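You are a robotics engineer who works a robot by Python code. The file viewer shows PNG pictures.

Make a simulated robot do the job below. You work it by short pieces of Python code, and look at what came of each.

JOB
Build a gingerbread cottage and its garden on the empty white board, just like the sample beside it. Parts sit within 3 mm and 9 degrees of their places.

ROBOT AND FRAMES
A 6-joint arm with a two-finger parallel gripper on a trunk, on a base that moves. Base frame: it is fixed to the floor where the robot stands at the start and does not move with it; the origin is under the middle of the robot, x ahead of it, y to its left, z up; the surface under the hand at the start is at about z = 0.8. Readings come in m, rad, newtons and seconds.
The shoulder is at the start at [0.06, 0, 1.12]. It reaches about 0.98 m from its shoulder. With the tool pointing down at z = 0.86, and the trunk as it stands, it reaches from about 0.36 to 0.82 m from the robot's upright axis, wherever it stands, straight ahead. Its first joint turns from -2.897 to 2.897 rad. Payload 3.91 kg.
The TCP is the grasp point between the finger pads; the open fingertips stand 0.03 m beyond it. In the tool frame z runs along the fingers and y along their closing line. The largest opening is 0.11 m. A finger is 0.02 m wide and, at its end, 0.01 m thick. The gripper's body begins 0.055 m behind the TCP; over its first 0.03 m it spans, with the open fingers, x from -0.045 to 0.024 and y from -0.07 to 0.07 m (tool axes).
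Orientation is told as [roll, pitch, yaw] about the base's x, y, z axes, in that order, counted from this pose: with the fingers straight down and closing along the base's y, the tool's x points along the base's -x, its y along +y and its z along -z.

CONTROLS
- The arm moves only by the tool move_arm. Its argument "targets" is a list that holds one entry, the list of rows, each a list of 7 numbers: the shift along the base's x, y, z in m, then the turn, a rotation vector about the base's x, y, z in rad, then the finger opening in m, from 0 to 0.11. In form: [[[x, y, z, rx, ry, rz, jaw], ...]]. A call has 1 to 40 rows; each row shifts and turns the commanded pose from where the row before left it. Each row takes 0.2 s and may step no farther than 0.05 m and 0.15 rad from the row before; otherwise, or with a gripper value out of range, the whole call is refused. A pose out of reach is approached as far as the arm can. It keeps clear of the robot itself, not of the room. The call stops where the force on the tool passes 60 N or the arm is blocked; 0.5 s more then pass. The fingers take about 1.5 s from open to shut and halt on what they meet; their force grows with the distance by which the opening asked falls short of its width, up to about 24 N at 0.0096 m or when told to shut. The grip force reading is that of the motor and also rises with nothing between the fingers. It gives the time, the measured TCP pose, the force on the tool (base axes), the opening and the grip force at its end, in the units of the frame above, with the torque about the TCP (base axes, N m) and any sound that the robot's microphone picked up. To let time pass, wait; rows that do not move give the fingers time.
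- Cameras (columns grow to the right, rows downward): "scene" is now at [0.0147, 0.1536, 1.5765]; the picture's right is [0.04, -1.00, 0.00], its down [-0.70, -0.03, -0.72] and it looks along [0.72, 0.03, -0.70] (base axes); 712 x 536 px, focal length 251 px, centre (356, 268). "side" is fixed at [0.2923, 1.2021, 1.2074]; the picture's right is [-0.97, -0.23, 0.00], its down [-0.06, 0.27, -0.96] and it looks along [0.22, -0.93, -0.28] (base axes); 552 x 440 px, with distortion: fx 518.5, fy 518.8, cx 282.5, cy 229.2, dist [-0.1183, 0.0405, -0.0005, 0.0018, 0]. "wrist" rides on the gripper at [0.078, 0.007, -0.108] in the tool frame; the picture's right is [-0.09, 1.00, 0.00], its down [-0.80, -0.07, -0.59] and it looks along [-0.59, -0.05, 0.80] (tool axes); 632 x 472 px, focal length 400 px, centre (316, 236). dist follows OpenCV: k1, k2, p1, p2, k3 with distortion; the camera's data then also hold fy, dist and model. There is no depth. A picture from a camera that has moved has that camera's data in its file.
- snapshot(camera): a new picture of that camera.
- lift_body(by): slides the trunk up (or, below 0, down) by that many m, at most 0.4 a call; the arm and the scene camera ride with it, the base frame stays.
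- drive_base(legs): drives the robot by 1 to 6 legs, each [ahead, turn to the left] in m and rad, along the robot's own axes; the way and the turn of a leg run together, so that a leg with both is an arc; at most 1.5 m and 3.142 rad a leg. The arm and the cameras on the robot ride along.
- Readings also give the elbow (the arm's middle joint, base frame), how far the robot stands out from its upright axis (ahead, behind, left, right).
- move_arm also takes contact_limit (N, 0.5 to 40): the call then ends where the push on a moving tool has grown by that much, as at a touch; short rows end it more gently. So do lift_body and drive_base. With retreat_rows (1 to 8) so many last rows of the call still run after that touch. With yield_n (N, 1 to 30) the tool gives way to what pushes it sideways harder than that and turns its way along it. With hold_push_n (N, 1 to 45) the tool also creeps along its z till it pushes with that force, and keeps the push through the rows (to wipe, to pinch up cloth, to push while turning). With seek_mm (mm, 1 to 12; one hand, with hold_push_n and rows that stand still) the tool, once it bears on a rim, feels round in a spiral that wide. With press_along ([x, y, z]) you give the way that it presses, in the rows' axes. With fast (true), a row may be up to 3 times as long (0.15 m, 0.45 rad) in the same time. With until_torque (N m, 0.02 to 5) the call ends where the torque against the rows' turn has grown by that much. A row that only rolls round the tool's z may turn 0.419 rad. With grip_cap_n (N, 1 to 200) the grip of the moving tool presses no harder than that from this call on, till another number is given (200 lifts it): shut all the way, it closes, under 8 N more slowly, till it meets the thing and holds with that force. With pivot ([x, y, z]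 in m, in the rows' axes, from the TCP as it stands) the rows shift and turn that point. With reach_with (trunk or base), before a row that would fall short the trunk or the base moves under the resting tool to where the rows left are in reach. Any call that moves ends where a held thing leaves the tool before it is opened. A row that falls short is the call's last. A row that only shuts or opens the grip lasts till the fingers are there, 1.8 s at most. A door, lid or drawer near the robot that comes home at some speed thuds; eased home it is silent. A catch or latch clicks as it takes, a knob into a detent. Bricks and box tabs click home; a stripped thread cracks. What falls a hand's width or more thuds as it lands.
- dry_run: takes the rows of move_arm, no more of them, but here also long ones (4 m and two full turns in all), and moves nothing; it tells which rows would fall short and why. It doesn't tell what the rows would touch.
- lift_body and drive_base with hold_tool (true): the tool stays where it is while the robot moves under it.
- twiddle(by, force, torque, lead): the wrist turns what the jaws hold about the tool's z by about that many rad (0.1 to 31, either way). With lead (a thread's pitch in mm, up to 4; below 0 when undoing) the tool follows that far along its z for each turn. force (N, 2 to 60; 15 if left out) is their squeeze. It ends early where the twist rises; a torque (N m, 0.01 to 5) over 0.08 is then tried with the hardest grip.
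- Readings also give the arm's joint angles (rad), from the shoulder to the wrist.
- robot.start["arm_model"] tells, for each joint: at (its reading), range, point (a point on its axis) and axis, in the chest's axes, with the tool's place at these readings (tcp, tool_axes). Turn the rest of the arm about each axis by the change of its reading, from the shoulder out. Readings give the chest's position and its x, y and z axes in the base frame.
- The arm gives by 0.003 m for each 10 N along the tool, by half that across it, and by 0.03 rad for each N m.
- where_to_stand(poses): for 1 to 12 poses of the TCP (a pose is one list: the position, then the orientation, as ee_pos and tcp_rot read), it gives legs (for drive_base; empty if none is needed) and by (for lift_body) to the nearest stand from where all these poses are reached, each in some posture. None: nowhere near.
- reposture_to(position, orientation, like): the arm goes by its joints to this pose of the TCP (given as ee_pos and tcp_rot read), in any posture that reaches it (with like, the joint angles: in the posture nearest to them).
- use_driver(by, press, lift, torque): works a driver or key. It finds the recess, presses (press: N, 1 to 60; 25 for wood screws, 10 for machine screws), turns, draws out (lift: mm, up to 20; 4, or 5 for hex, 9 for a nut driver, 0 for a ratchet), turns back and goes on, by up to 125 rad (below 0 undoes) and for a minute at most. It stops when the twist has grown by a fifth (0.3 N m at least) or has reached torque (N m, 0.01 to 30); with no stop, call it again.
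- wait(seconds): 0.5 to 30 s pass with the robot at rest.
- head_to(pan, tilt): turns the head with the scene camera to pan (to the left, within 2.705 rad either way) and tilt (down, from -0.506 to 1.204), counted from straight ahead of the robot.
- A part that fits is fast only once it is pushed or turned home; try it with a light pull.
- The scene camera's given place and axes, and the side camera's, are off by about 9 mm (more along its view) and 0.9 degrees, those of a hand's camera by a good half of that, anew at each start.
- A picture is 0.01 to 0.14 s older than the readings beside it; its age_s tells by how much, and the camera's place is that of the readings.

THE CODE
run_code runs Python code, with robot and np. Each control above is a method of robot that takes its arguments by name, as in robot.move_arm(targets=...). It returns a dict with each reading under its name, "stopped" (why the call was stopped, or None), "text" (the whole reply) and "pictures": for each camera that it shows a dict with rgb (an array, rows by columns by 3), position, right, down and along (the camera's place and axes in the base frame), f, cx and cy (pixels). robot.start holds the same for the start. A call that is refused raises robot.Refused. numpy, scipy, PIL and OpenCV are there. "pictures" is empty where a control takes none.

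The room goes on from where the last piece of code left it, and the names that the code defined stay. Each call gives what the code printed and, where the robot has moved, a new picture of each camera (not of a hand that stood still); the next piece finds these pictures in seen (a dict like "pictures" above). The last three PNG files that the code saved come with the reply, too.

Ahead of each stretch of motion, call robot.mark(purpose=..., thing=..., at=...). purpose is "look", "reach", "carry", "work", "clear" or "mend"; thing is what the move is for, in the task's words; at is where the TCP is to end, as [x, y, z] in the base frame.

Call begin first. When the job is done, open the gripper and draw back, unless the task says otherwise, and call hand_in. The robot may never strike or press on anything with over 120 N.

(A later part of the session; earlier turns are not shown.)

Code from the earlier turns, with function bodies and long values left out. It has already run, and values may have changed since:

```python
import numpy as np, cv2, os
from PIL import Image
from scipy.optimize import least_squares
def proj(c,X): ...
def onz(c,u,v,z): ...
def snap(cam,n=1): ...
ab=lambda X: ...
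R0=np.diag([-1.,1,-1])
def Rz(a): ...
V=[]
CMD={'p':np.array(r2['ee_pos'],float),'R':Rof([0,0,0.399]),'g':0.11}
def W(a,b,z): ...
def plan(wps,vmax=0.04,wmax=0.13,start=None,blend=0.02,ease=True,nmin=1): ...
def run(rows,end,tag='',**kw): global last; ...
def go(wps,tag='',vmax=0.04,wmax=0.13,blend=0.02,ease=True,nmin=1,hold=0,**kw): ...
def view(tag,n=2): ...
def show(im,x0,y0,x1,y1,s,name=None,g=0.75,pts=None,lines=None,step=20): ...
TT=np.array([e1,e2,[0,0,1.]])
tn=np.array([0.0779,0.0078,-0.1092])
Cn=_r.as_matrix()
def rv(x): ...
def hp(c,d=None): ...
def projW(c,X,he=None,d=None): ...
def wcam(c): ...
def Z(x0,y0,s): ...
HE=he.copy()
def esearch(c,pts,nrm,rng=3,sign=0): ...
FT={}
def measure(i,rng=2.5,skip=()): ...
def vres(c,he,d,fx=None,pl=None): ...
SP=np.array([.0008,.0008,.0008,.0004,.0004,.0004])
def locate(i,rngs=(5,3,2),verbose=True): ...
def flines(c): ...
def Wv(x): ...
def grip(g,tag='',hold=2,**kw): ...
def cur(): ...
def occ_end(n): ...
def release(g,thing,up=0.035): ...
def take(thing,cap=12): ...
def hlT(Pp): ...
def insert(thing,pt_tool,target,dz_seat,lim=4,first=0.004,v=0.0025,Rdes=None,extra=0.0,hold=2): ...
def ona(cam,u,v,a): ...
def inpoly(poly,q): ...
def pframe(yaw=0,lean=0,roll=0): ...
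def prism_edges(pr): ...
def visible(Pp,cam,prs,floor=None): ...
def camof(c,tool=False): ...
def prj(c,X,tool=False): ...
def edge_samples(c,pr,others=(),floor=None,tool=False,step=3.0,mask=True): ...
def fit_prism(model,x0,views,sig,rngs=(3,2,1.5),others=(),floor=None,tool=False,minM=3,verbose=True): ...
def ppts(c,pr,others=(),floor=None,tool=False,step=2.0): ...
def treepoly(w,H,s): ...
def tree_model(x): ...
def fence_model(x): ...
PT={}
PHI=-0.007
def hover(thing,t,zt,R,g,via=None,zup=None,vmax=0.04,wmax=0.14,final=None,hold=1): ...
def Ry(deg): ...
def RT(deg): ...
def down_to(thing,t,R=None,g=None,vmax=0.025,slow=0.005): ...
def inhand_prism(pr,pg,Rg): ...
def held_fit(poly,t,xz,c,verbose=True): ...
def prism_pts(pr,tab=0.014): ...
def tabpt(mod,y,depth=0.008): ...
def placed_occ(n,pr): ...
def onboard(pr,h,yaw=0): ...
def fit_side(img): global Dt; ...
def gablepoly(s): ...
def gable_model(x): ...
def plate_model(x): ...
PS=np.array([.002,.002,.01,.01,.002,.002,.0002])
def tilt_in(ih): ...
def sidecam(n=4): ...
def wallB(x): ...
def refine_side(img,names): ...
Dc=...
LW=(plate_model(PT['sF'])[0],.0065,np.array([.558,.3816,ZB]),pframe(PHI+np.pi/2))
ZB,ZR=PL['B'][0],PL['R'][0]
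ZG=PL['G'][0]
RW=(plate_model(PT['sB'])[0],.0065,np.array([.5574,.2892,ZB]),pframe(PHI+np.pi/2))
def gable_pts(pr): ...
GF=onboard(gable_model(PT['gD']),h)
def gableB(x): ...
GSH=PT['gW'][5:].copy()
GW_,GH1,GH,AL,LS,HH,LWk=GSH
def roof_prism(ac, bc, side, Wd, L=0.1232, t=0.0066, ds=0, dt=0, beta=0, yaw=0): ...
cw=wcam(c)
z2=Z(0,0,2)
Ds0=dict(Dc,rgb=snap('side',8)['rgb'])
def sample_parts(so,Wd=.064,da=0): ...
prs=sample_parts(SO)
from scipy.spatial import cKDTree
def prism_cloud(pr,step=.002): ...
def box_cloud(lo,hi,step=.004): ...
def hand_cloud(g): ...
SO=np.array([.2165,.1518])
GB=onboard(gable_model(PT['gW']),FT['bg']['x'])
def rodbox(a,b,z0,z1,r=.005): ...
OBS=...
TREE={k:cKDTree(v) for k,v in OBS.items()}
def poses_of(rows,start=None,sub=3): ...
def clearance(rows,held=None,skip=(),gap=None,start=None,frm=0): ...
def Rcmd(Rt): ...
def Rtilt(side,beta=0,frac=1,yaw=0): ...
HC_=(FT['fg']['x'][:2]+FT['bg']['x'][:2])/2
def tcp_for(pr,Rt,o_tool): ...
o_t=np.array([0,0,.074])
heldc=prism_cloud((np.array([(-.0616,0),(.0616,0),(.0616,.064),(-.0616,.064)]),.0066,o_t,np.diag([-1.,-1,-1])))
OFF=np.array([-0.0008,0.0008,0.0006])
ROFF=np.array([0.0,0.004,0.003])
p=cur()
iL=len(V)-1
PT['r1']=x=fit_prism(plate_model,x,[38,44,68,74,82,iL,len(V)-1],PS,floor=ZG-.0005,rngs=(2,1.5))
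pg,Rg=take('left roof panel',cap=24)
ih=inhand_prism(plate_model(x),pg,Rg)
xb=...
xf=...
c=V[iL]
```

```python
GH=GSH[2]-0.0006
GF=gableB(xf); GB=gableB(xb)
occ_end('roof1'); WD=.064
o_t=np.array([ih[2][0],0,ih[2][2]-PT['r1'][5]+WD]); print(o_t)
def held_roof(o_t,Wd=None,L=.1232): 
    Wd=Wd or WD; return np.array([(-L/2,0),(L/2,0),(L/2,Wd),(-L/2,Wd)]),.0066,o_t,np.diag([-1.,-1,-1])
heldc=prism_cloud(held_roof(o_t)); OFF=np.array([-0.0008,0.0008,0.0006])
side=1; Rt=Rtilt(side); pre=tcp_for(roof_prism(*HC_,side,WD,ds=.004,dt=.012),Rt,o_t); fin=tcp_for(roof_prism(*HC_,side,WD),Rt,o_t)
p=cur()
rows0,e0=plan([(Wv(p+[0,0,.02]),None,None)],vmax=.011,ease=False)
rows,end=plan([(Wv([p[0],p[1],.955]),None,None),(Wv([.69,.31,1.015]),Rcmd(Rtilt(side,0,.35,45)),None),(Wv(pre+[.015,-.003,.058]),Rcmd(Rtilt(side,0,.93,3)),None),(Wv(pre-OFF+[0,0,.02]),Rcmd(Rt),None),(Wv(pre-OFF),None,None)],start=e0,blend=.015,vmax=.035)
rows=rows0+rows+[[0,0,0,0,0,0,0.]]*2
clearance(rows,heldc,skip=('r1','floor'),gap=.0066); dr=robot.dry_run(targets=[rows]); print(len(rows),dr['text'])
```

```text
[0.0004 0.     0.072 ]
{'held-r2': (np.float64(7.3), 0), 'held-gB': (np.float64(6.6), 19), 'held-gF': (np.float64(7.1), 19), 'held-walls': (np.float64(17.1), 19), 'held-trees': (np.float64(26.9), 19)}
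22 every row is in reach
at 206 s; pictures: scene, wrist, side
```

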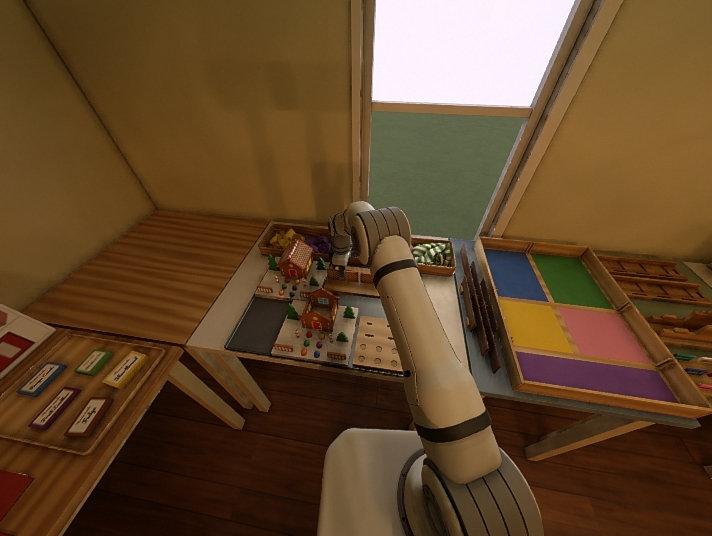

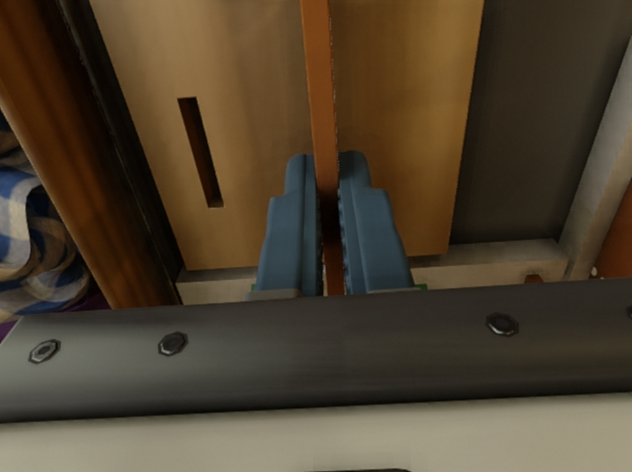

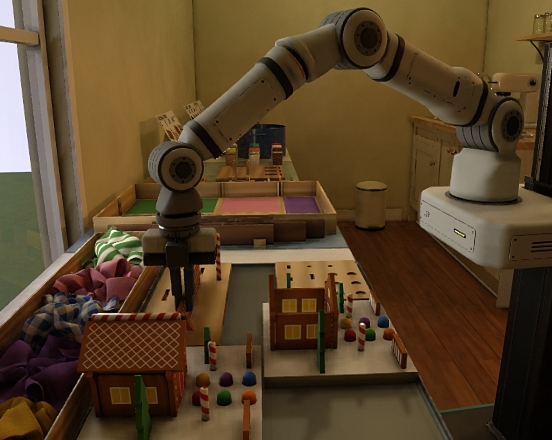

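```python
robot.mark(purpose='carry',thing='left roof panel',at=list(Wv(fin)))
r=run(rows,end,'carry left roof'); print(r['joint angles'])
c=view('over left roof'); c['held']=prism_edges(held_roof(o_t)).reshape(-1,3); pp,RR=locate(len(V)-1)
def world_prism(pr,pp,RR): return pr[0],pr[1],pp+RR@pr[2],RR@pr[3]
HW=world_prism(held_roof(o_t),pp,RR); prs=[GF,GB,LW,RW,HW]
show(c['rgb'],0,0,632,310,2,'a.png',lines=flines(c),pts=np.vstack([ppts(c,p_,prs,floor=ZB,step=5) for p_ in prs]));
Ds=sidecam(); show(Ds['rgb'],245,225,365,355,8,'b.png',pts=np.vstack([ppts(Ds,p_,prs,floor=ZB,step=3) for p_ in (GF,GB,HW)]));
```

```text
t 211.0 abz [0.5557 0.3367 0.9404] err mm [-2.8  1.4 -0.7] roterr [-0.002 -0.004  0.004] F [0.7, -0.1, -0.3] [-0.28, 0.08, -0.87] T [-0.06, 0.0, 0.0] gap 0.006 23.6 trunk 0.065   
[-0.293, 0.724, 0.0, 2.033, 1.662, 0.819, -1.087]
view 88 d [-0.1  0.  -0.  -0.  -0.1 -0.1] n 3 med 0.04 tcp [0.556  0.3364 0.9407] vs cmd mm [-2.6  1.2 -0.4] rot vs cmd [-2.1 -3.2  3.5]
at 211 s; pictures: scene, wrist, side, a.png, b.png
```

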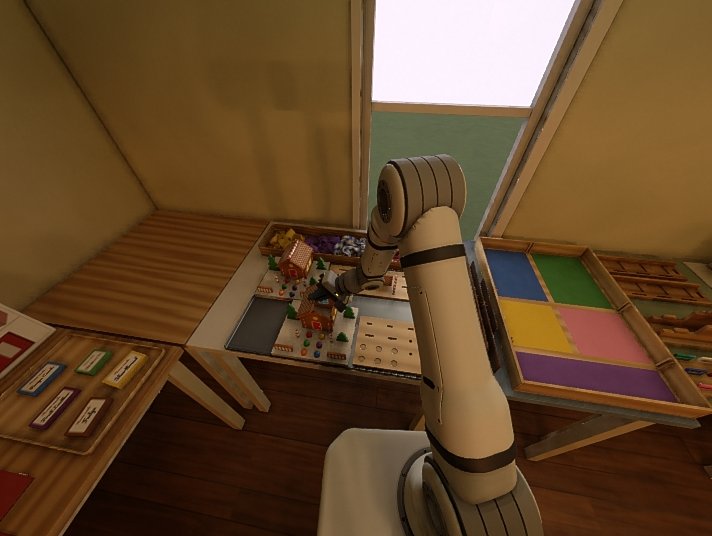

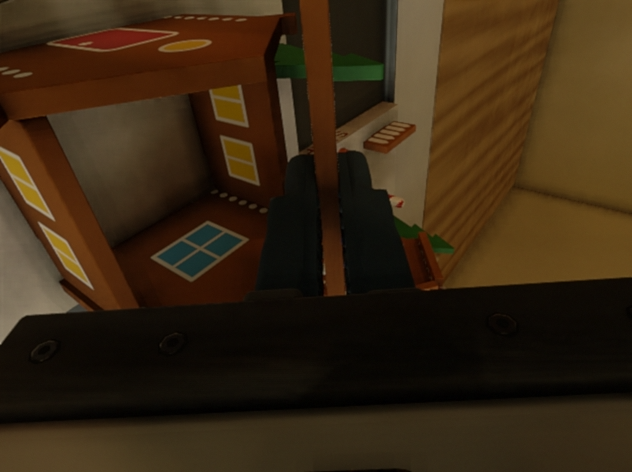

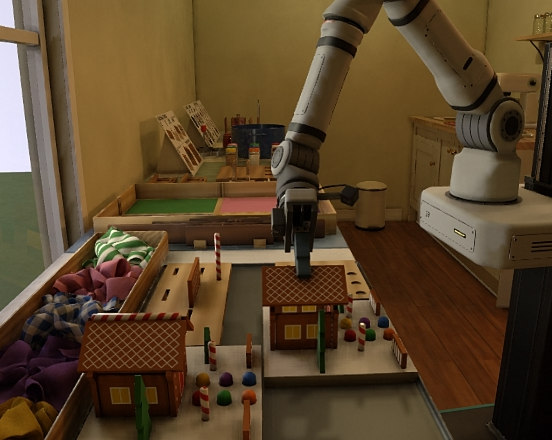

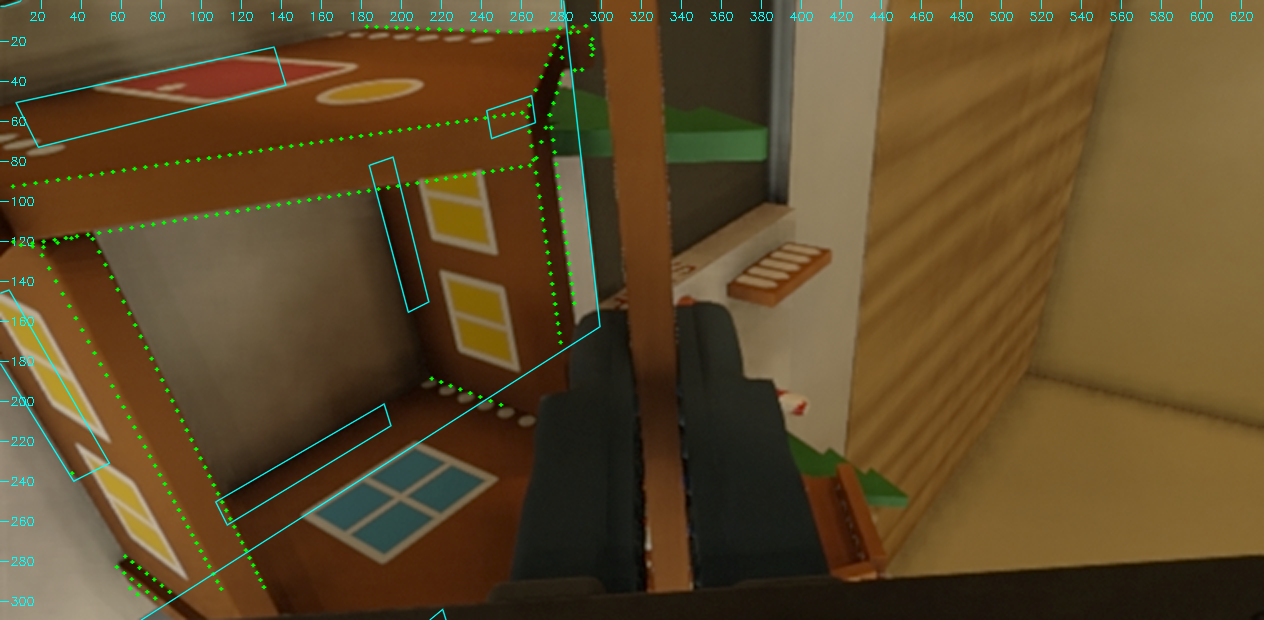

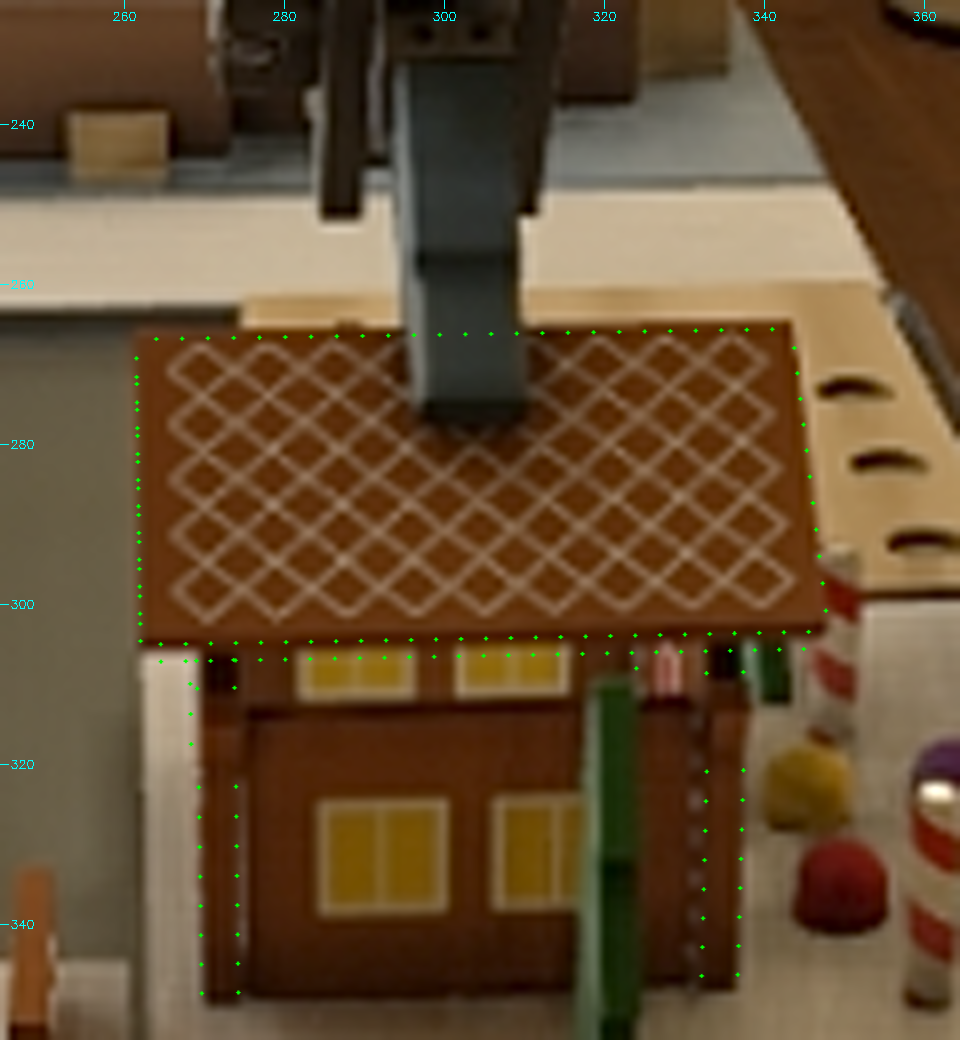

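```python
def locate_prisms(i,prs,use,rngs=(4,2.5,1.5),sp=SP*np.array([1,1,1,2,2,2])):
    c=V[i]; c['d']=np.zeros(6)
    for rg in rngs:
        ob=[]
        for p_ in use:
            J,T,p,n=edge_samples(c,p_,prs,ZB+.001)
            if len(p)<2: continue
            q,M,off=esearch(c,p,n,rg); g=(M>3)&(np.abs(off)<rg); E=prism_edges(p_); ob.append(((E[J,0]*(1-T)+E[J,1]*T)[g],q[g],n[g]))
        A,Q,N=[np.vstack(z) for z in zip(*ob)]; measure(i,rg)
        def f(d):
            r=np.r_[((projW(c,A,HE,d)-Q)*N).sum(1)/.5,vres(c,HE,d)/.3]; return np.r_[0.5*np.sign(r)*np.sqrt(np.log1p(r*r)),d/sp]
        s=least_squares(f,c['d'],x_scale=1e-3); c['d']=s.x
    p,R=hp(c); sd=np.sqrt(np.diag(np.linalg.inv(s.jac.T@s.jac)))
    print('view',i,'d',np.round(c['d']*1e3,1),'sd',np.round(sd*1e3,1),'n',len(A),'med',np.round(np.median(np.abs(((projW(c,A)-Q)*N).sum(1))),2),'tcp',p,'vs cmd',np.round((p-ab(c['cp']))*1e3,1)); return p,R
pp,RR=locate_prisms(len(V)-1,prs,[GF,GB])
HW=world_prism(held_roof(o_t),pp,RR); prs=[GF,GB,LW,RW,HW]
# earlier side picture with the bare gables
import glob,json
fs=sorted(glob.glob('pics/*_side.png')); print(len(fs),fs[-8:])
Dp=dict(Dc,rgb=seen['side']['rgb'])
for f_ in fs[::-1]:
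    im=np.array(Image.open(f_).convert('RGB'))
    if im[285:295,295:315].mean((0,1))[2]<25 and im[268:280,300:320].mean()>110: Dp=dict(Dc,rgb=im); print(f_); break
A=show(Dp['rgb'],255,260,345,355,7,pts=np.vstack([ppts(Dp,p_,[GF,GB,LW,RW],floor=ZB,step=2) for p_ in (GF,GB,LW,RW)])); B=show(Dp['rgb'],255,260,345,355,7)
Image.fromarray(np.hstack([A,B])).save('a.png')
show(V[-1]['rgb'],230,0,360,130,8,'b.png',g=.55,pts=np.vstack([ppts(V[-1],p_,prs,floor=ZB,step=3) for p_ in prs]));
```

```text
view 88 d [ 0.1  0.8  0.6 -0.1 -0.9  0.6] sd [0.7 0.7 0.6 0.1 0.1 0.2] n 259 med 0.46 tcp [0.5559 0.3356 0.9414] vs cmd [-2.7  0.3  0.3]
116 ['pics/389_side.png', 'pics/403_side.png', 'pics/405_side.png', 'pics/409_side.png', 'pics/410_side.png', 'pics/411_side.png', 'pics/412_side.png', 'pics/413_side.png']
at 211 s; pictures: a.png, b.png
```

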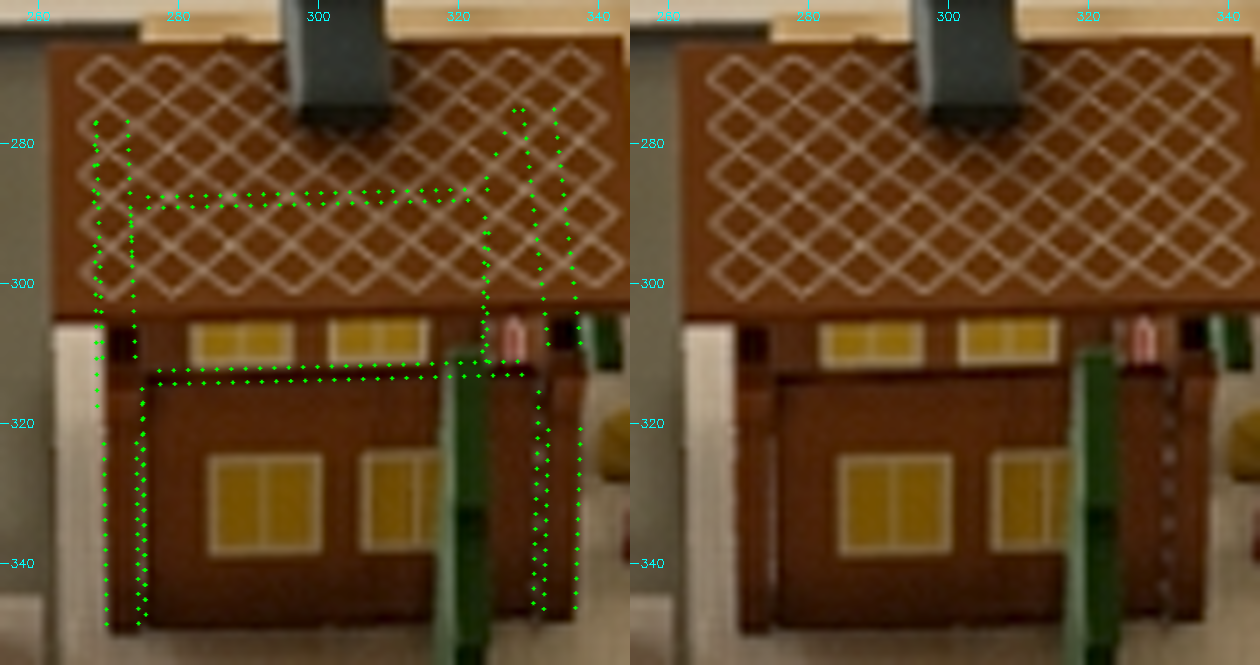

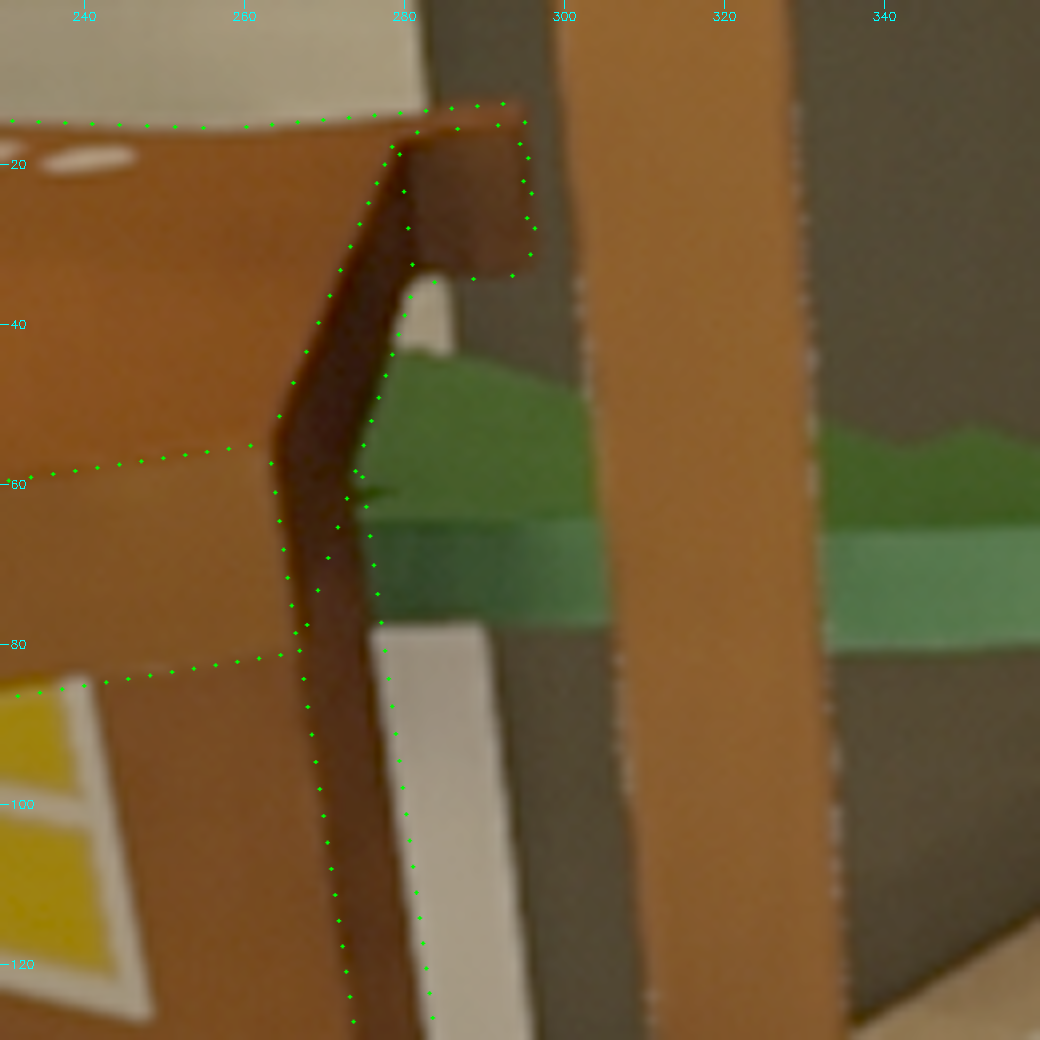

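```python
im=np.mean([np.array(Image.open(f'pics/{k}_side.png').convert('RGB')) for k in(403,405)],0).astype(np.uint8); Dp=dict(Dc,rgb=im)
xs=fit_prism(gableB,xf,[Dp],[.002,1e-5,1e-4,1e-4,.002,1e-4],others=[LW,RW,GB],floor=ZB,rngs=(2,1.5)); print('side cam sees front gable shifted mm',(xs-xf)[[0,4]]*1e3)
for nm,pr in(('front',GF),('back',GB)):
    pk=pr[2]+pr[3]@np.array([0,0,GSH[2]]); p_=proj(Dp,pk); q,M_,off=esearch(Dp,p_,np.array([[0,1.]]),2); print(nm,'peak',p_,off)
def roofS(x): return roof_prism(x[0],HC_[1],1,x[1],L=x[4],ds=x[2],dt=x[3],yaw=x[5])
def roof_state(HW,side):
    Q=Rz(PHI); d=Q@np.array([0,side*np.cos(AL),-np.sin(AL)]); n=Q@np.array([0,side*np.sin(AL),np.cos(AL)]); P0=np.array([*HC_,ZB+GH]); poly,t,o,M=HW; out=[]
    for u in(-.046,.046):
        for w in(0,poly[:,1].max()):
            cs=[o+M@np.array([u,s*t/2,w])-P0 for s in(-1,1)]; cmin=min(cs,key=lambda z:z@n); out.append(((cmin@Q[:,0])*1e3,(LS-cmin@d)*1e3,(cmin@n)*1e3))
    return np.round(out,1)
print(roof_state(HW,1))
st=roof_state(HW,1)
xr=fit_prism(roofS,[HW[2][0],WD,st[[0,2],1].mean()/1e3,st[:,2].mean()/1e3,.1232,0],[Ds],[.002,.002,.002,1e-5,.001,.01],others=[GF,GB],rngs=(2,1.5))
A=show(Dp['rgb'],255,260,345,355,7,pts=np.vstack([ppts(Dp,p_,[GF,GB,LW,RW],floor=ZB,step=2) for p_ in (GF,GB,LW,RW)])); B=show(Ds['rgb'],255,255,355,350,7,pts=ppts(Ds,roofS(xr),step=3))
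Image.fromarray(np.hstack([A,B])).save('a.png')
```

```text
x [ 0.5105  0.3348  0.0008  0.0027 -0.0006 -0.0057] 
 sd [0.0001 0.     0.0001 0.0001 0.0008 0.0001] n 44 med 0.13
side cam sees front gable shifted mm [-0.2193 -0.0323]
front peak [[331.189  272.8064]] [-0.3845]
back peak [[270.4372 274.5207]] [-0.2085]
[[-47.6   4.   11.1]
 [-47.8  68.   11.2]
 [ 44.4   4.3  11.6]
 [ 44.2  68.3  11.7]]
 x [ 0.5554  0.0643  0.0048  0.0114  0.1237 -0.0074] 
 sd [0.0002 0.0002 0.0001 0.     0.0002 0.0048] n 80 med 0.08
at 211 s; pictures: a.png
```

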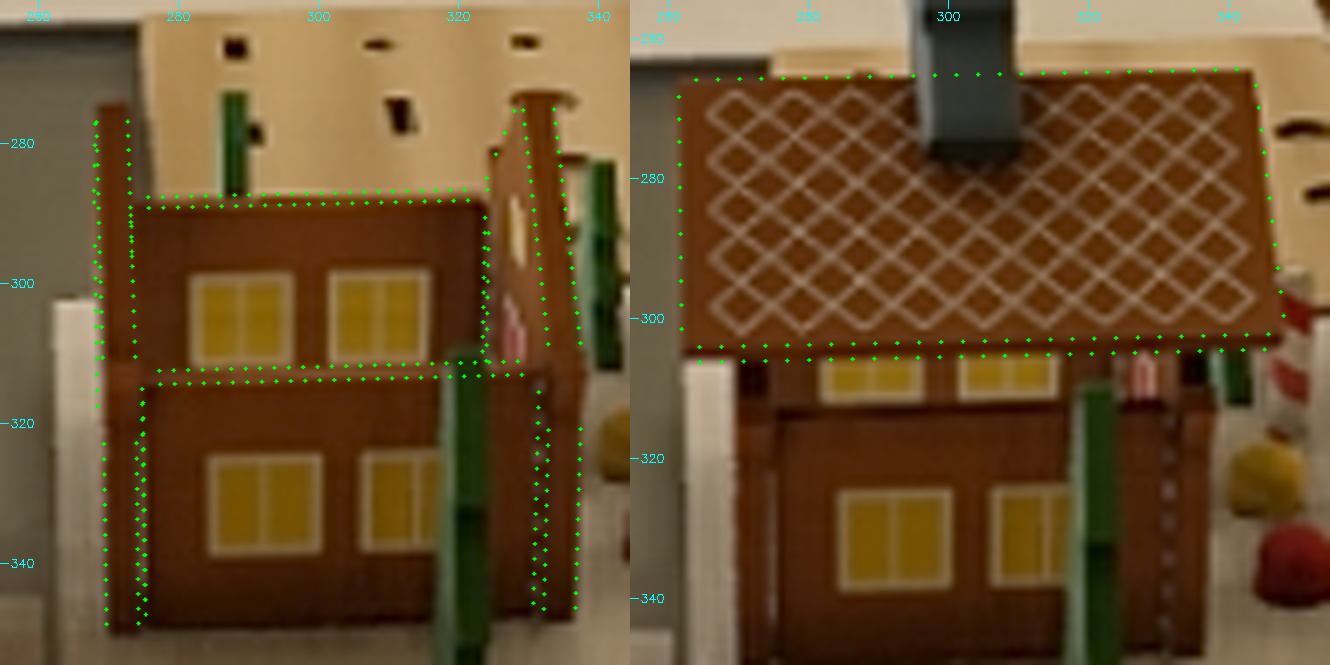

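```python
def axes(side):
    Q=Rz(PHI); return Q[:,0],Q@np.array([0,side*np.cos(AL),-np.sin(AL)]),Q@np.array([0,side*np.sin(AL),np.cos(AL)])
ua,dd,nn=axes(1); p=cur()
def mv(p,da,ds_,dt_): return p+ua*da+dd*ds_-nn*dt_
w1=mv(p,.0017,.0018,.005); w2=mv(p,.0017,.0028,.0102); w3=mv(p,.0017,.0042,.0111)
rows,e=plan([(Wv(w1),None,None)],vmax=.003,ease=False); rows2,e=plan([(Wv(w2),None,None)],vmax=.0015,ease=False,start=e); rows3,e=plan([(Wv(w3),None,None)],vmax=.001,ease=False,start=e)
r=run(rows+rows2+rows3+[[0,0,0,0,0,0,0.]]*2,e,'set left roof',contact_limit=4)
c=view('set left roof'); c['held']=prism_edges(held_roof(o_t)).reshape(-1,3); hp(c)
prs=[GF,GB,LW,RW,roof_prism(*HC_,1,WD)]
pp,RR=locate_prisms(len(V)-1,prs,[GF,GB]); HW=world_prism(held_roof(o_t),pp,RR); st=roof_state(HW,1); print(st)
Ds=sidecam(); xr=fit_prism(roofS,[HW[2][0],WD,st[[0,2],1].mean()/1e3,st[:,2].mean()/1e3,.1235,0],[Ds],[.002,.002,.002,1e-5,.001,.01],others=[GF,GB],rngs=(2,1.5))
show(c['rgb'],230,0,360,130,7,'a.png',g=.55,pts=ppts(c,GF,prs,floor=ZB,step=3)); show(Ds['rgb'],245,245,365,355,8,'b.png');
```

```text
t 213.3 abz [0.5584 0.3335 0.9307] err mm [-1.8  1.6  0.9] roterr [-0.002 -0.004  0.004] F [0.0, -0.5, 0.1] [-0.14, -0.51, -0.66] T [0.0, -0.02, 0.03] gap 0.006 23.9 trunk 0.065   
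view 89 d [ 0.4  0.5 -0.1 -0.3 -0.2 -0.5] sd [0.8 0.7 0.6 0.1 0.1 0.4] n 199 med 0.32 tcp [0.5589 0.3326 0.9298] vs cmd [-1.4  0.7  0. ]
[[-44.7  -0.6  -0.1]
 [-44.8  63.4   0.1]
 [ 47.3  -0.4   0.5]
 [ 47.2  63.6   0.6]]
 x [0.5584 0.064  0.0009 0.0003 0.1236 0.0002] 
 sd [0.0002 0.0002 0.0002 0.     0.0002 0.0046] n 84 med 0.16
at 213 s; pictures: scene, wrist, side, a.png, b.png
```

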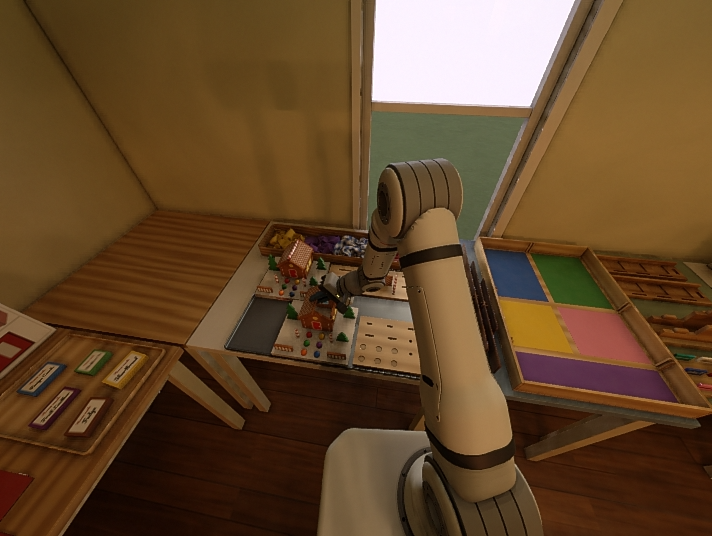

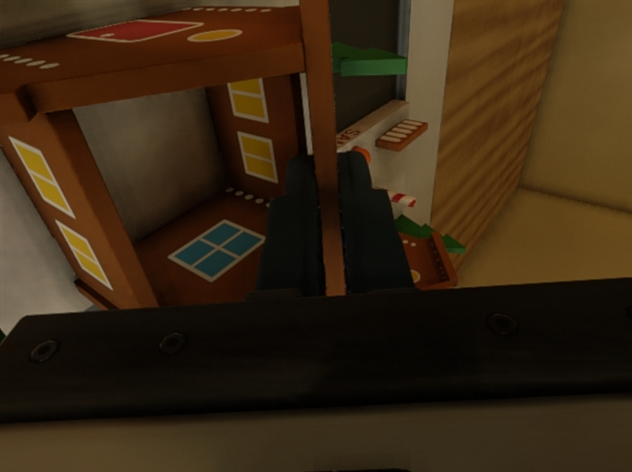

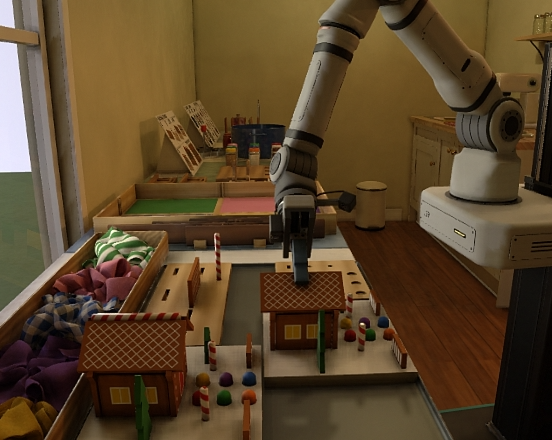

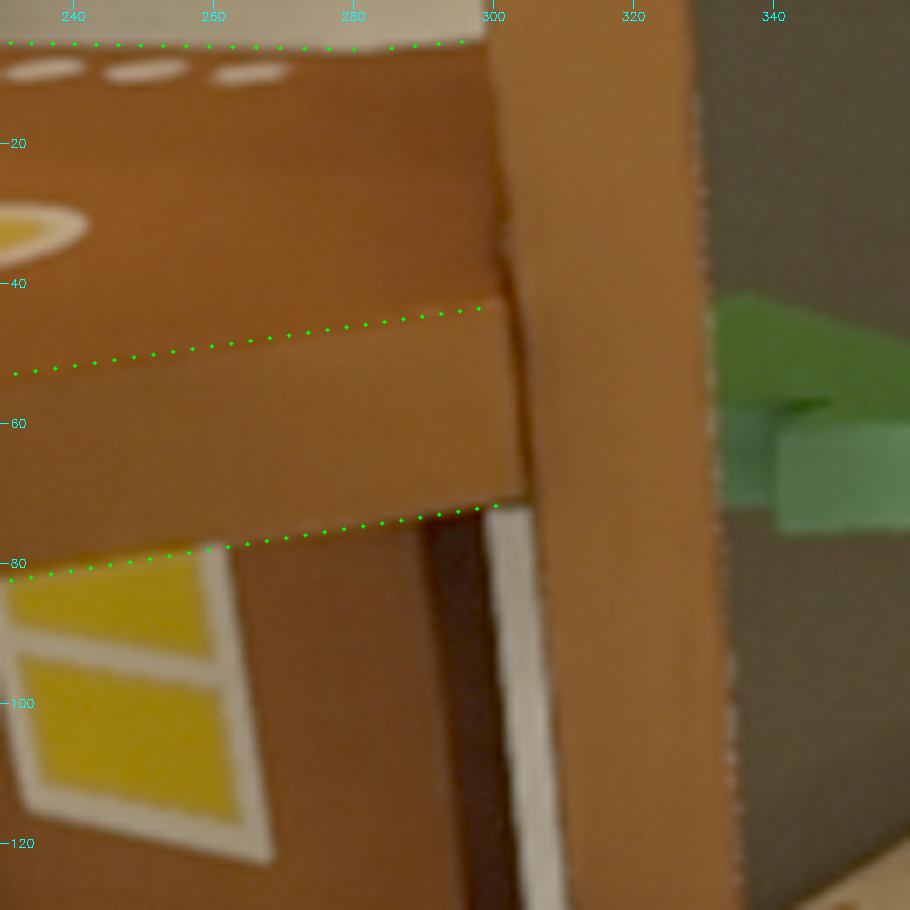

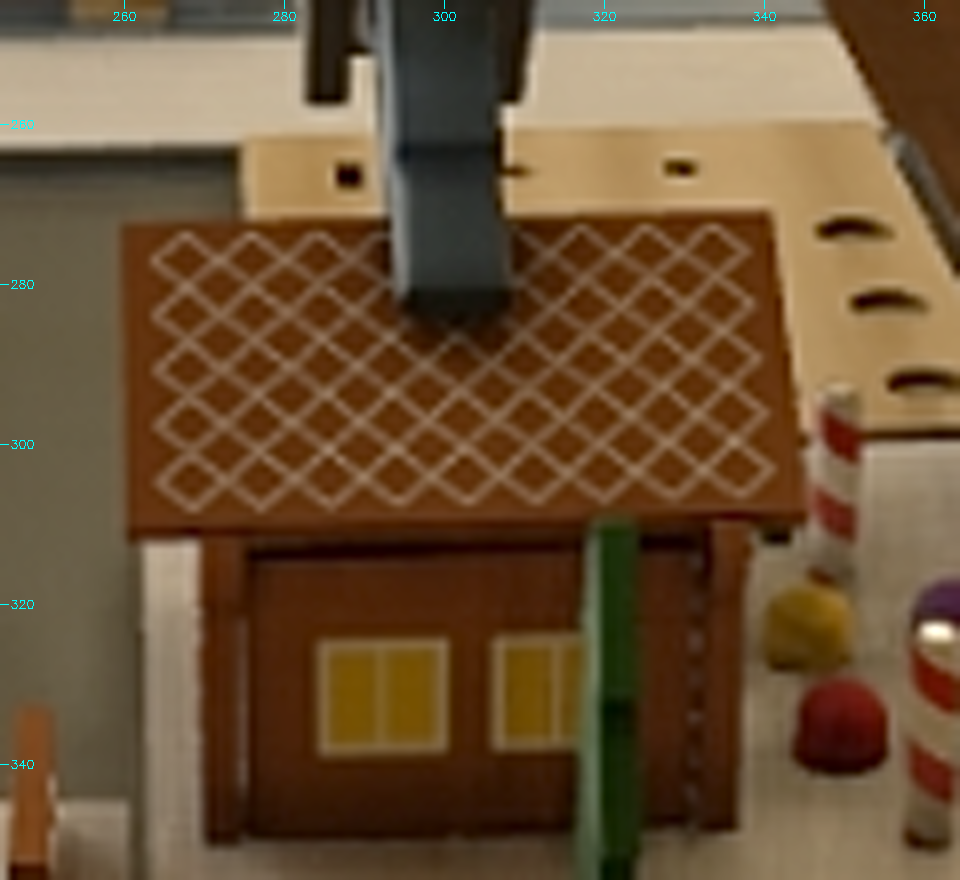

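```python
RL=roof_prism(.5585,HC_[1],1,WD); OBS['rL']=prism_cloud(RL,.0015); TREE['rL']=cKDTree(OBS['rL']); TREE.pop('r1')
p=cur(); robot.mark(purpose='clear',thing='left roof panel',at=list(Wv(p-dd*.035)))
grip(0.015,'release left roof',hold=0)
rows0,e0=plan([(Wv(p-dd*.034),None,None)],vmax=.012,ease=False)
x=PT['r2']; OFF=np.array([-0.0003,0.001,0.0008]); ROFF=np.array([0.0,0.004,0.004])
run(rows0,e0,'slide out'); c=view('slid out')
robot.mark(purpose='reach',thing='right roof panel',at=list(W(x[0],x[1],ZG+.052)))
rows,end=plan([(Wv([.575,.285,.985]),Rcmd(Rtilt(1,0,.8,10)),.02),(Wv([.71,.19,.985]),Rcmd(Rtilt(1,0,.1,80)),.024),(Wv(np.array([x[0]+.001,x[1],.922])-OFF+[0,0,.02]),Ry(90),None),(Wv(np.array([x[0]+.001,x[1],.922])-OFF),None,None)],blend=.015,wmax=.14)
rows+=[[0,0,0,0,0,0,.024]]
clearance(rows); print(len(rows),robot.dry_run(targets=[rows])['text'])
Ds=sidecam(); xr=fit_prism(roofS,[.5585,WD,0,0,.1235,0],[Ds],[.002,.002,.002,1e-5,.001,.01],others=[GF,GB],rngs=(2,1.5)); show(Ds['rgb'],245,245,365,355,8,'b.png');
```

```text
t 214.1 abz [0.5587 0.3335 0.9304] err mm [-1.6  1.6  0.6] roterr [-0.002 -0.004  0.004] F [0.3, 1.1, -0.6] [-0.13, -0.01, 0.16] T [-0.01, 0.01, 0.03] gap 0.0151 0.1 trunk 0.065   
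t 215.2 abz [0.5586 0.306  0.9508] err mm [-1.5  1.1  0.4] roterr [-0.002 -0.004  0.004] F [0.5, -0.3, -0.3]  T [-0.03, 0.05, 0.01] gap 0.0151 0.2 trunk 0.065   
{'fing-gB': (np.float64(29.8), 0), 'fing-rL': (np.float64(15.4), 0), 'fing-r2': (np.float64(22.6), 14)}
16 every row is in reach
 x [0.5588 0.064  0.0007 0.     0.1237 0.0055] 
 sd [0.0002 0.0002 0.0002 0.     0.0002 0.0044] n 90 med 0.16
at 215 s; pictures: scene, wrist, side, b.png
```

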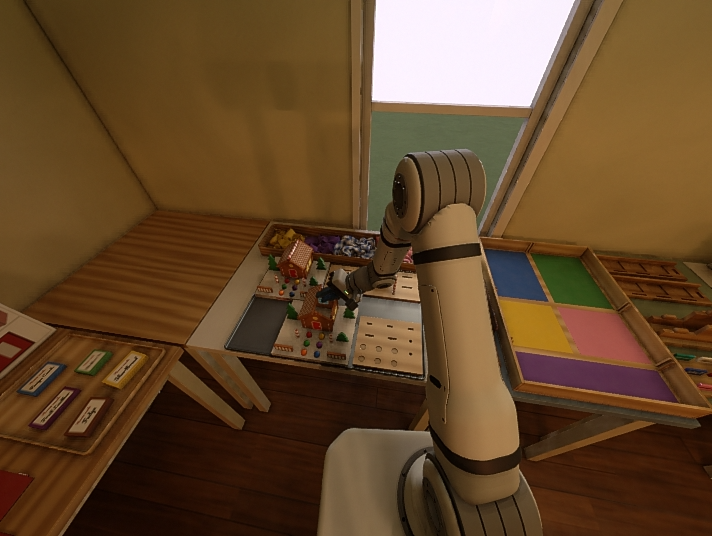

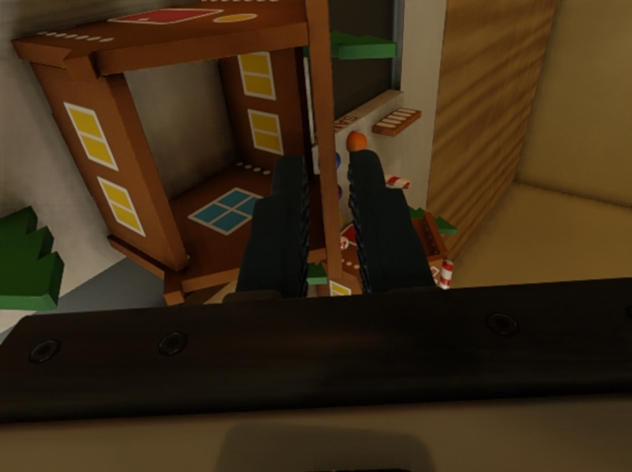

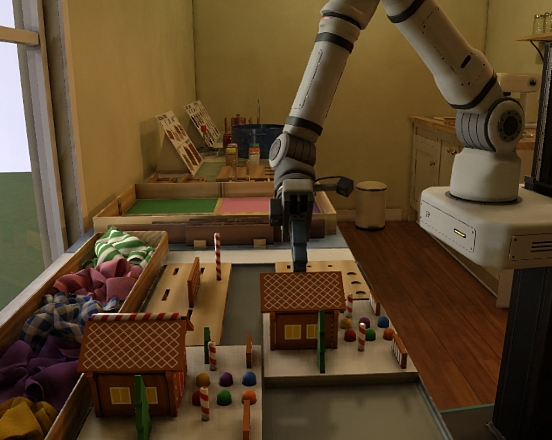

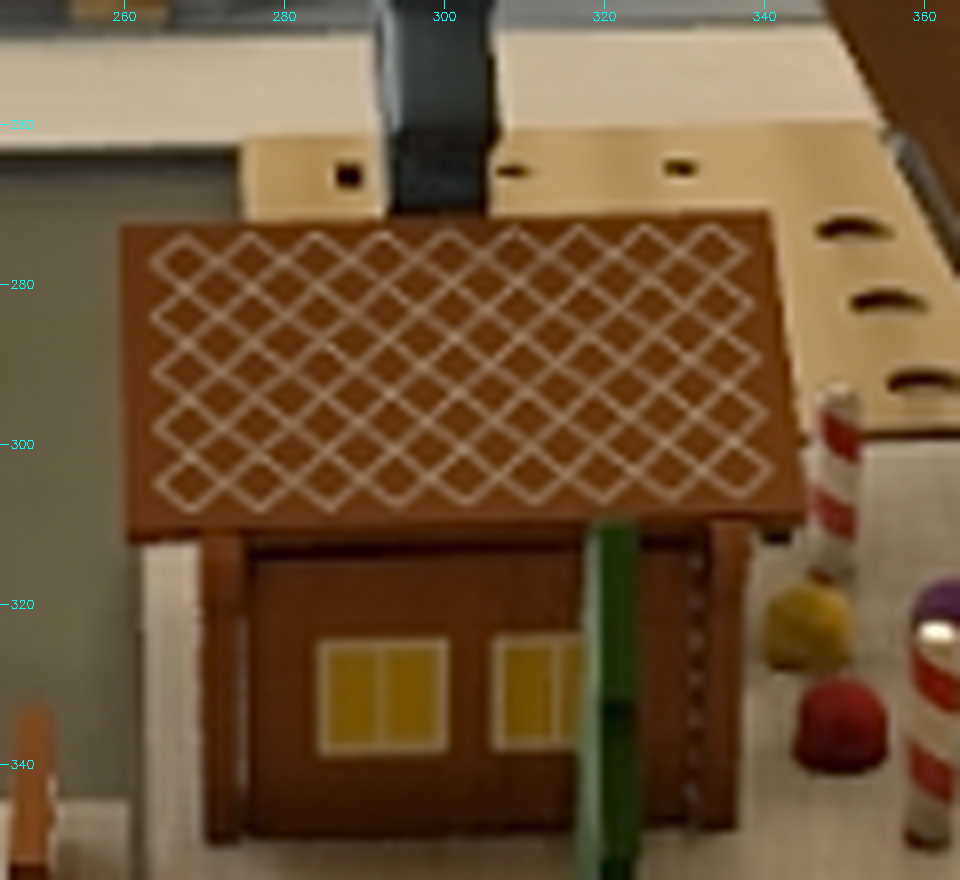

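```python
placed_occ('rLB',RL)
r=run(rows,end,'hover right roof'); c=view('hover right roof'); locate(len(V)-1)
PT['r2']=x=fit_prism(plate_model,x,[0,62,49,44,38,68,79,len(V)-1],PS,floor=ZG-.0005,rngs=(2,1.5))
Ct=rv(HE[:3])@Cn; tc={'position':tn+HE[3:],'right':Ct[0],'down':Ct[1],'along':Ct[2],'f':399.9,'cx':315.5,'cy':235.5}
za3=Z(200,40,3)
for pxy in[(575,324),(600,336),(616,365),(637,432),(693,440),(735,543),(830,732),(521,330)]:
    q=ona(tc,*za3(*pxy),.008); print(pxy,'y beyond pad mm',round((q[1]-.0161)*1e3,1),'z',round(q[2]*1e3,1))
for pxy in[(185,355),(160,368),(150,400),(135,475),(86,488),(40,640)]:
    q=ona(tc,*za3(*pxy),.008); print(pxy,'y beyond pad mm',round((-q[1]-.0161)*1e3,1),'z',round(q[2]*1e3,1))
```

```text
t 218.8 abz [0.7449 0.1615 0.9216] err mm [-0.5  1.1  0.4] roterr [-0.004  0.003  0.003] F [-0.8, -0.4, -0.7]  T [-0.04, 0.0, -0.02] gap 0.0244 0.1 trunk 0.065   
view 91 d [ 0.  -0.2  0.3 -0.4  0.1 -0.5] n 49 med 0.31 tcp [0.745  0.1619 0.9213] vs cmd mm [-0.4  1.5  0.1] rot vs cmd [-2.6  3.7  4.4]
 x [ 0.7439  0.1613 -0.0023  0.012   0.1231  0.0527  0.0066] 
 sd [0.     0.     0.0003 0.0006 0.0001 0.     0.    ] n 822 med 0.34
(575, 324) y beyond pad mm 8.3 z 33.9
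(600, 336) y beyond pad mm 10.6 z 30.0
(616, 365) y beyond pad mm 11.1 z 22.1
(637, 432) y beyond pad mm 10.5 z 6.4
(693, 440) y beyond pad mm 15.7 z 3.9
(735, 543) y beyond pad mm 15.1 z -14.8
(830, 732) y beyond pad mm 15.6 z -39.6
(521, 330) y beyond pad mm 1.6 z 33.4
(185, 355) y beyond pad mm 8.1 z 33.8
(160, 368) y beyond pad mm 10.9 z 30.7
(150, 400) y beyond pad mm 11.0 z 22.3
(135, 475) y beyond pad mm 10.4 z 5.2
(86, 488) y beyond pad mm 15.3 z 3.2
(40, 640) y beyond pad mm 14.9 z -22.2
at 219 s; pictures: scene, wrist, side
```

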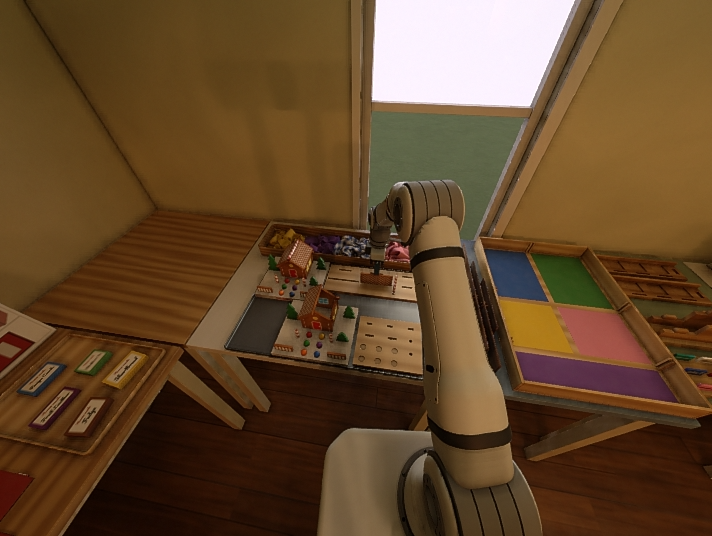

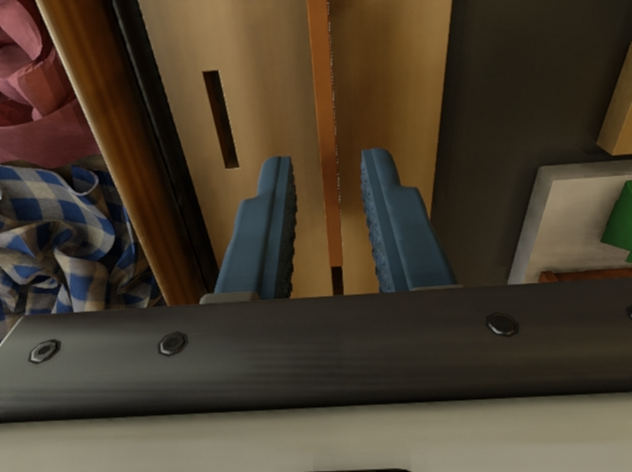

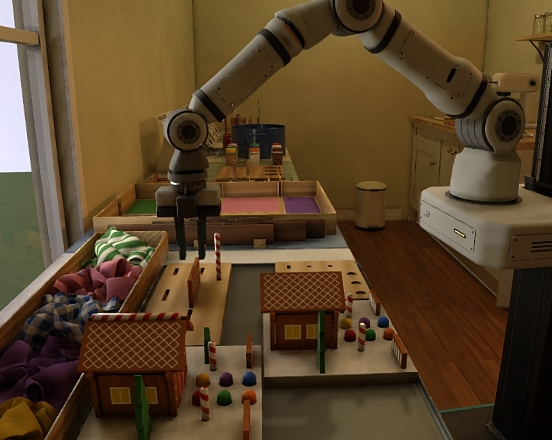

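```python
down_to('right roof panel',[x[0]+.0007,x[1],ZG+x[5]+.018],R=Ry(90))
pg,Rg=take('right roof panel',cap=24); ih=inhand_prism(plate_model(x),pg,Rg); print(ih[2],ih[3])
occ_end('roof2'); o_t=np.array([ih[2][0],0,ih[2][2]-x[5]+WD]); print(o_t,'overlap',.03-(o_t[2]-WD))
heldc=prism_cloud(held_roof(o_t)); OFF=np.array([-0.0015,0.001,0.0005]); ROFF=np.array([0.0,0.001,0.004])
side=-1; BETA=np.radians(12); Rt=Rtilt(side,BETA); AC=HC_[0]+.0005
pre=tcp_for(roof_prism(AC,HC_[1],side,WD,ds=.005,dt=.011,beta=BETA),Rt,o_t); fin=tcp_for(roof_prism(AC,HC_[1],side,WD,ds=.0015,beta=BETA),Rt,o_t)
p=cur()
rows0,e0=plan([(Wv(p+[0,0,.02]),None,None)],vmax=.011,ease=False)
rows,end=plan([(Wv([p[0],p[1]+.005,.965]),None,None),(Wv([.69,.235,1.02]),Rcmd(Rtilt(side,BETA,.35,45)),None),(Wv(pre+[.015,-.008,.058]),Rcmd(Rtilt(side,BETA,.93,3)),None),(Wv(pre-OFF+[0,0,.02]),Rcmd(Rt),None),(Wv(pre-OFF),None,None)],start=e0,blend=.015,vmax=.035)
rows=rows0+rows+[[0,0,0,0,0,0,0.]]*2
clearance(rows,heldc,skip=('r2','floor'),gap=.0066); dr=robot.dry_run(targets=[rows]); print(len(rows),dr['text'])
for g_ in(.0066,.0105):
    H_=hand_cloud(g_); print(g_,{(hn,n):round(T_.query(fin+hc@Rt.T)[0].min()*1e3,1) for hn,hc in H_.items() for n,T_ in TREE.items() if T_.query(fin+hc@Rt.T)[0].min()<.035})
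```

```text
t 220.2 abz [0.7426 0.1609 0.8894] err mm [-2.3  1.1 -0.1] roterr [-0.004 -0.     0.003] F [-1.1, 0.3, 1.1]  T [-0.01, 0.02, 0.02] gap 0.0244 0.0 trunk 0.065   
view 92 d [ 0.3 -0.3  0.   0.8  0.9  0.1] n 42 med 0.42 tcp [0.7447 0.162  0.8899] vs cmd mm [-0.2  2.1  0.4] rot vs cmd [-3.5  1.9  4.1]
t 221.2 abz [0.7451 0.1609 0.8892] err mm [ 0.2  1.1 -0.3] roterr [-0.004 -0.     0.003] F [-0.8, 0.4, 0.7] [-0.19, -0.08, -0.07] T [0.05, -0.02, -0.04] gap 0.0059 24.2 trunk 0.065   
view 93 d [ 0.3  0.5 -0.2 -0.6  0.5  0.5] n 46 med 0.42 tcp [0.7451 0.1623 0.8899] vs cmd mm [0.2 2.4 0.4] rot vs cmd [-3.8  2.6  4.1]
[0.0007 0.0013 0.0709] [[-1.     -0.0047  0.0037]
 [ 0.0046 -0.9999 -0.0134]
 [-0.0038  0.0134 -0.9999]]
[0.0007 0.     0.0823] overlap 0.011726273707250573
{'held-rod': (np.float64(23.5), 5), 'fing-rL': (np.float64(13.8), 19), 'held-gF': (np.float64(7.0), 19), 'held-gB': (np.float64(6.4), 19), 'held-walls': (np.float64(16.0), 19), 'held-rL': (np.float64(24.3), 19)}
22 every row is in reach
0.0066 {('fing', 'gF'): np.float64(33.7), ('fing', 'gB'): np.float64(31.3), ('fing', 'rL'): np.float64(3.7)}
0.0105 {('fing', 'gF'): np.float64(33.7), ('fing', 'gB'): np.float64(31.3), ('fing', 'rL'): np.float64(1.8)}
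at 221 s; pictures: scene, wrist, side
```

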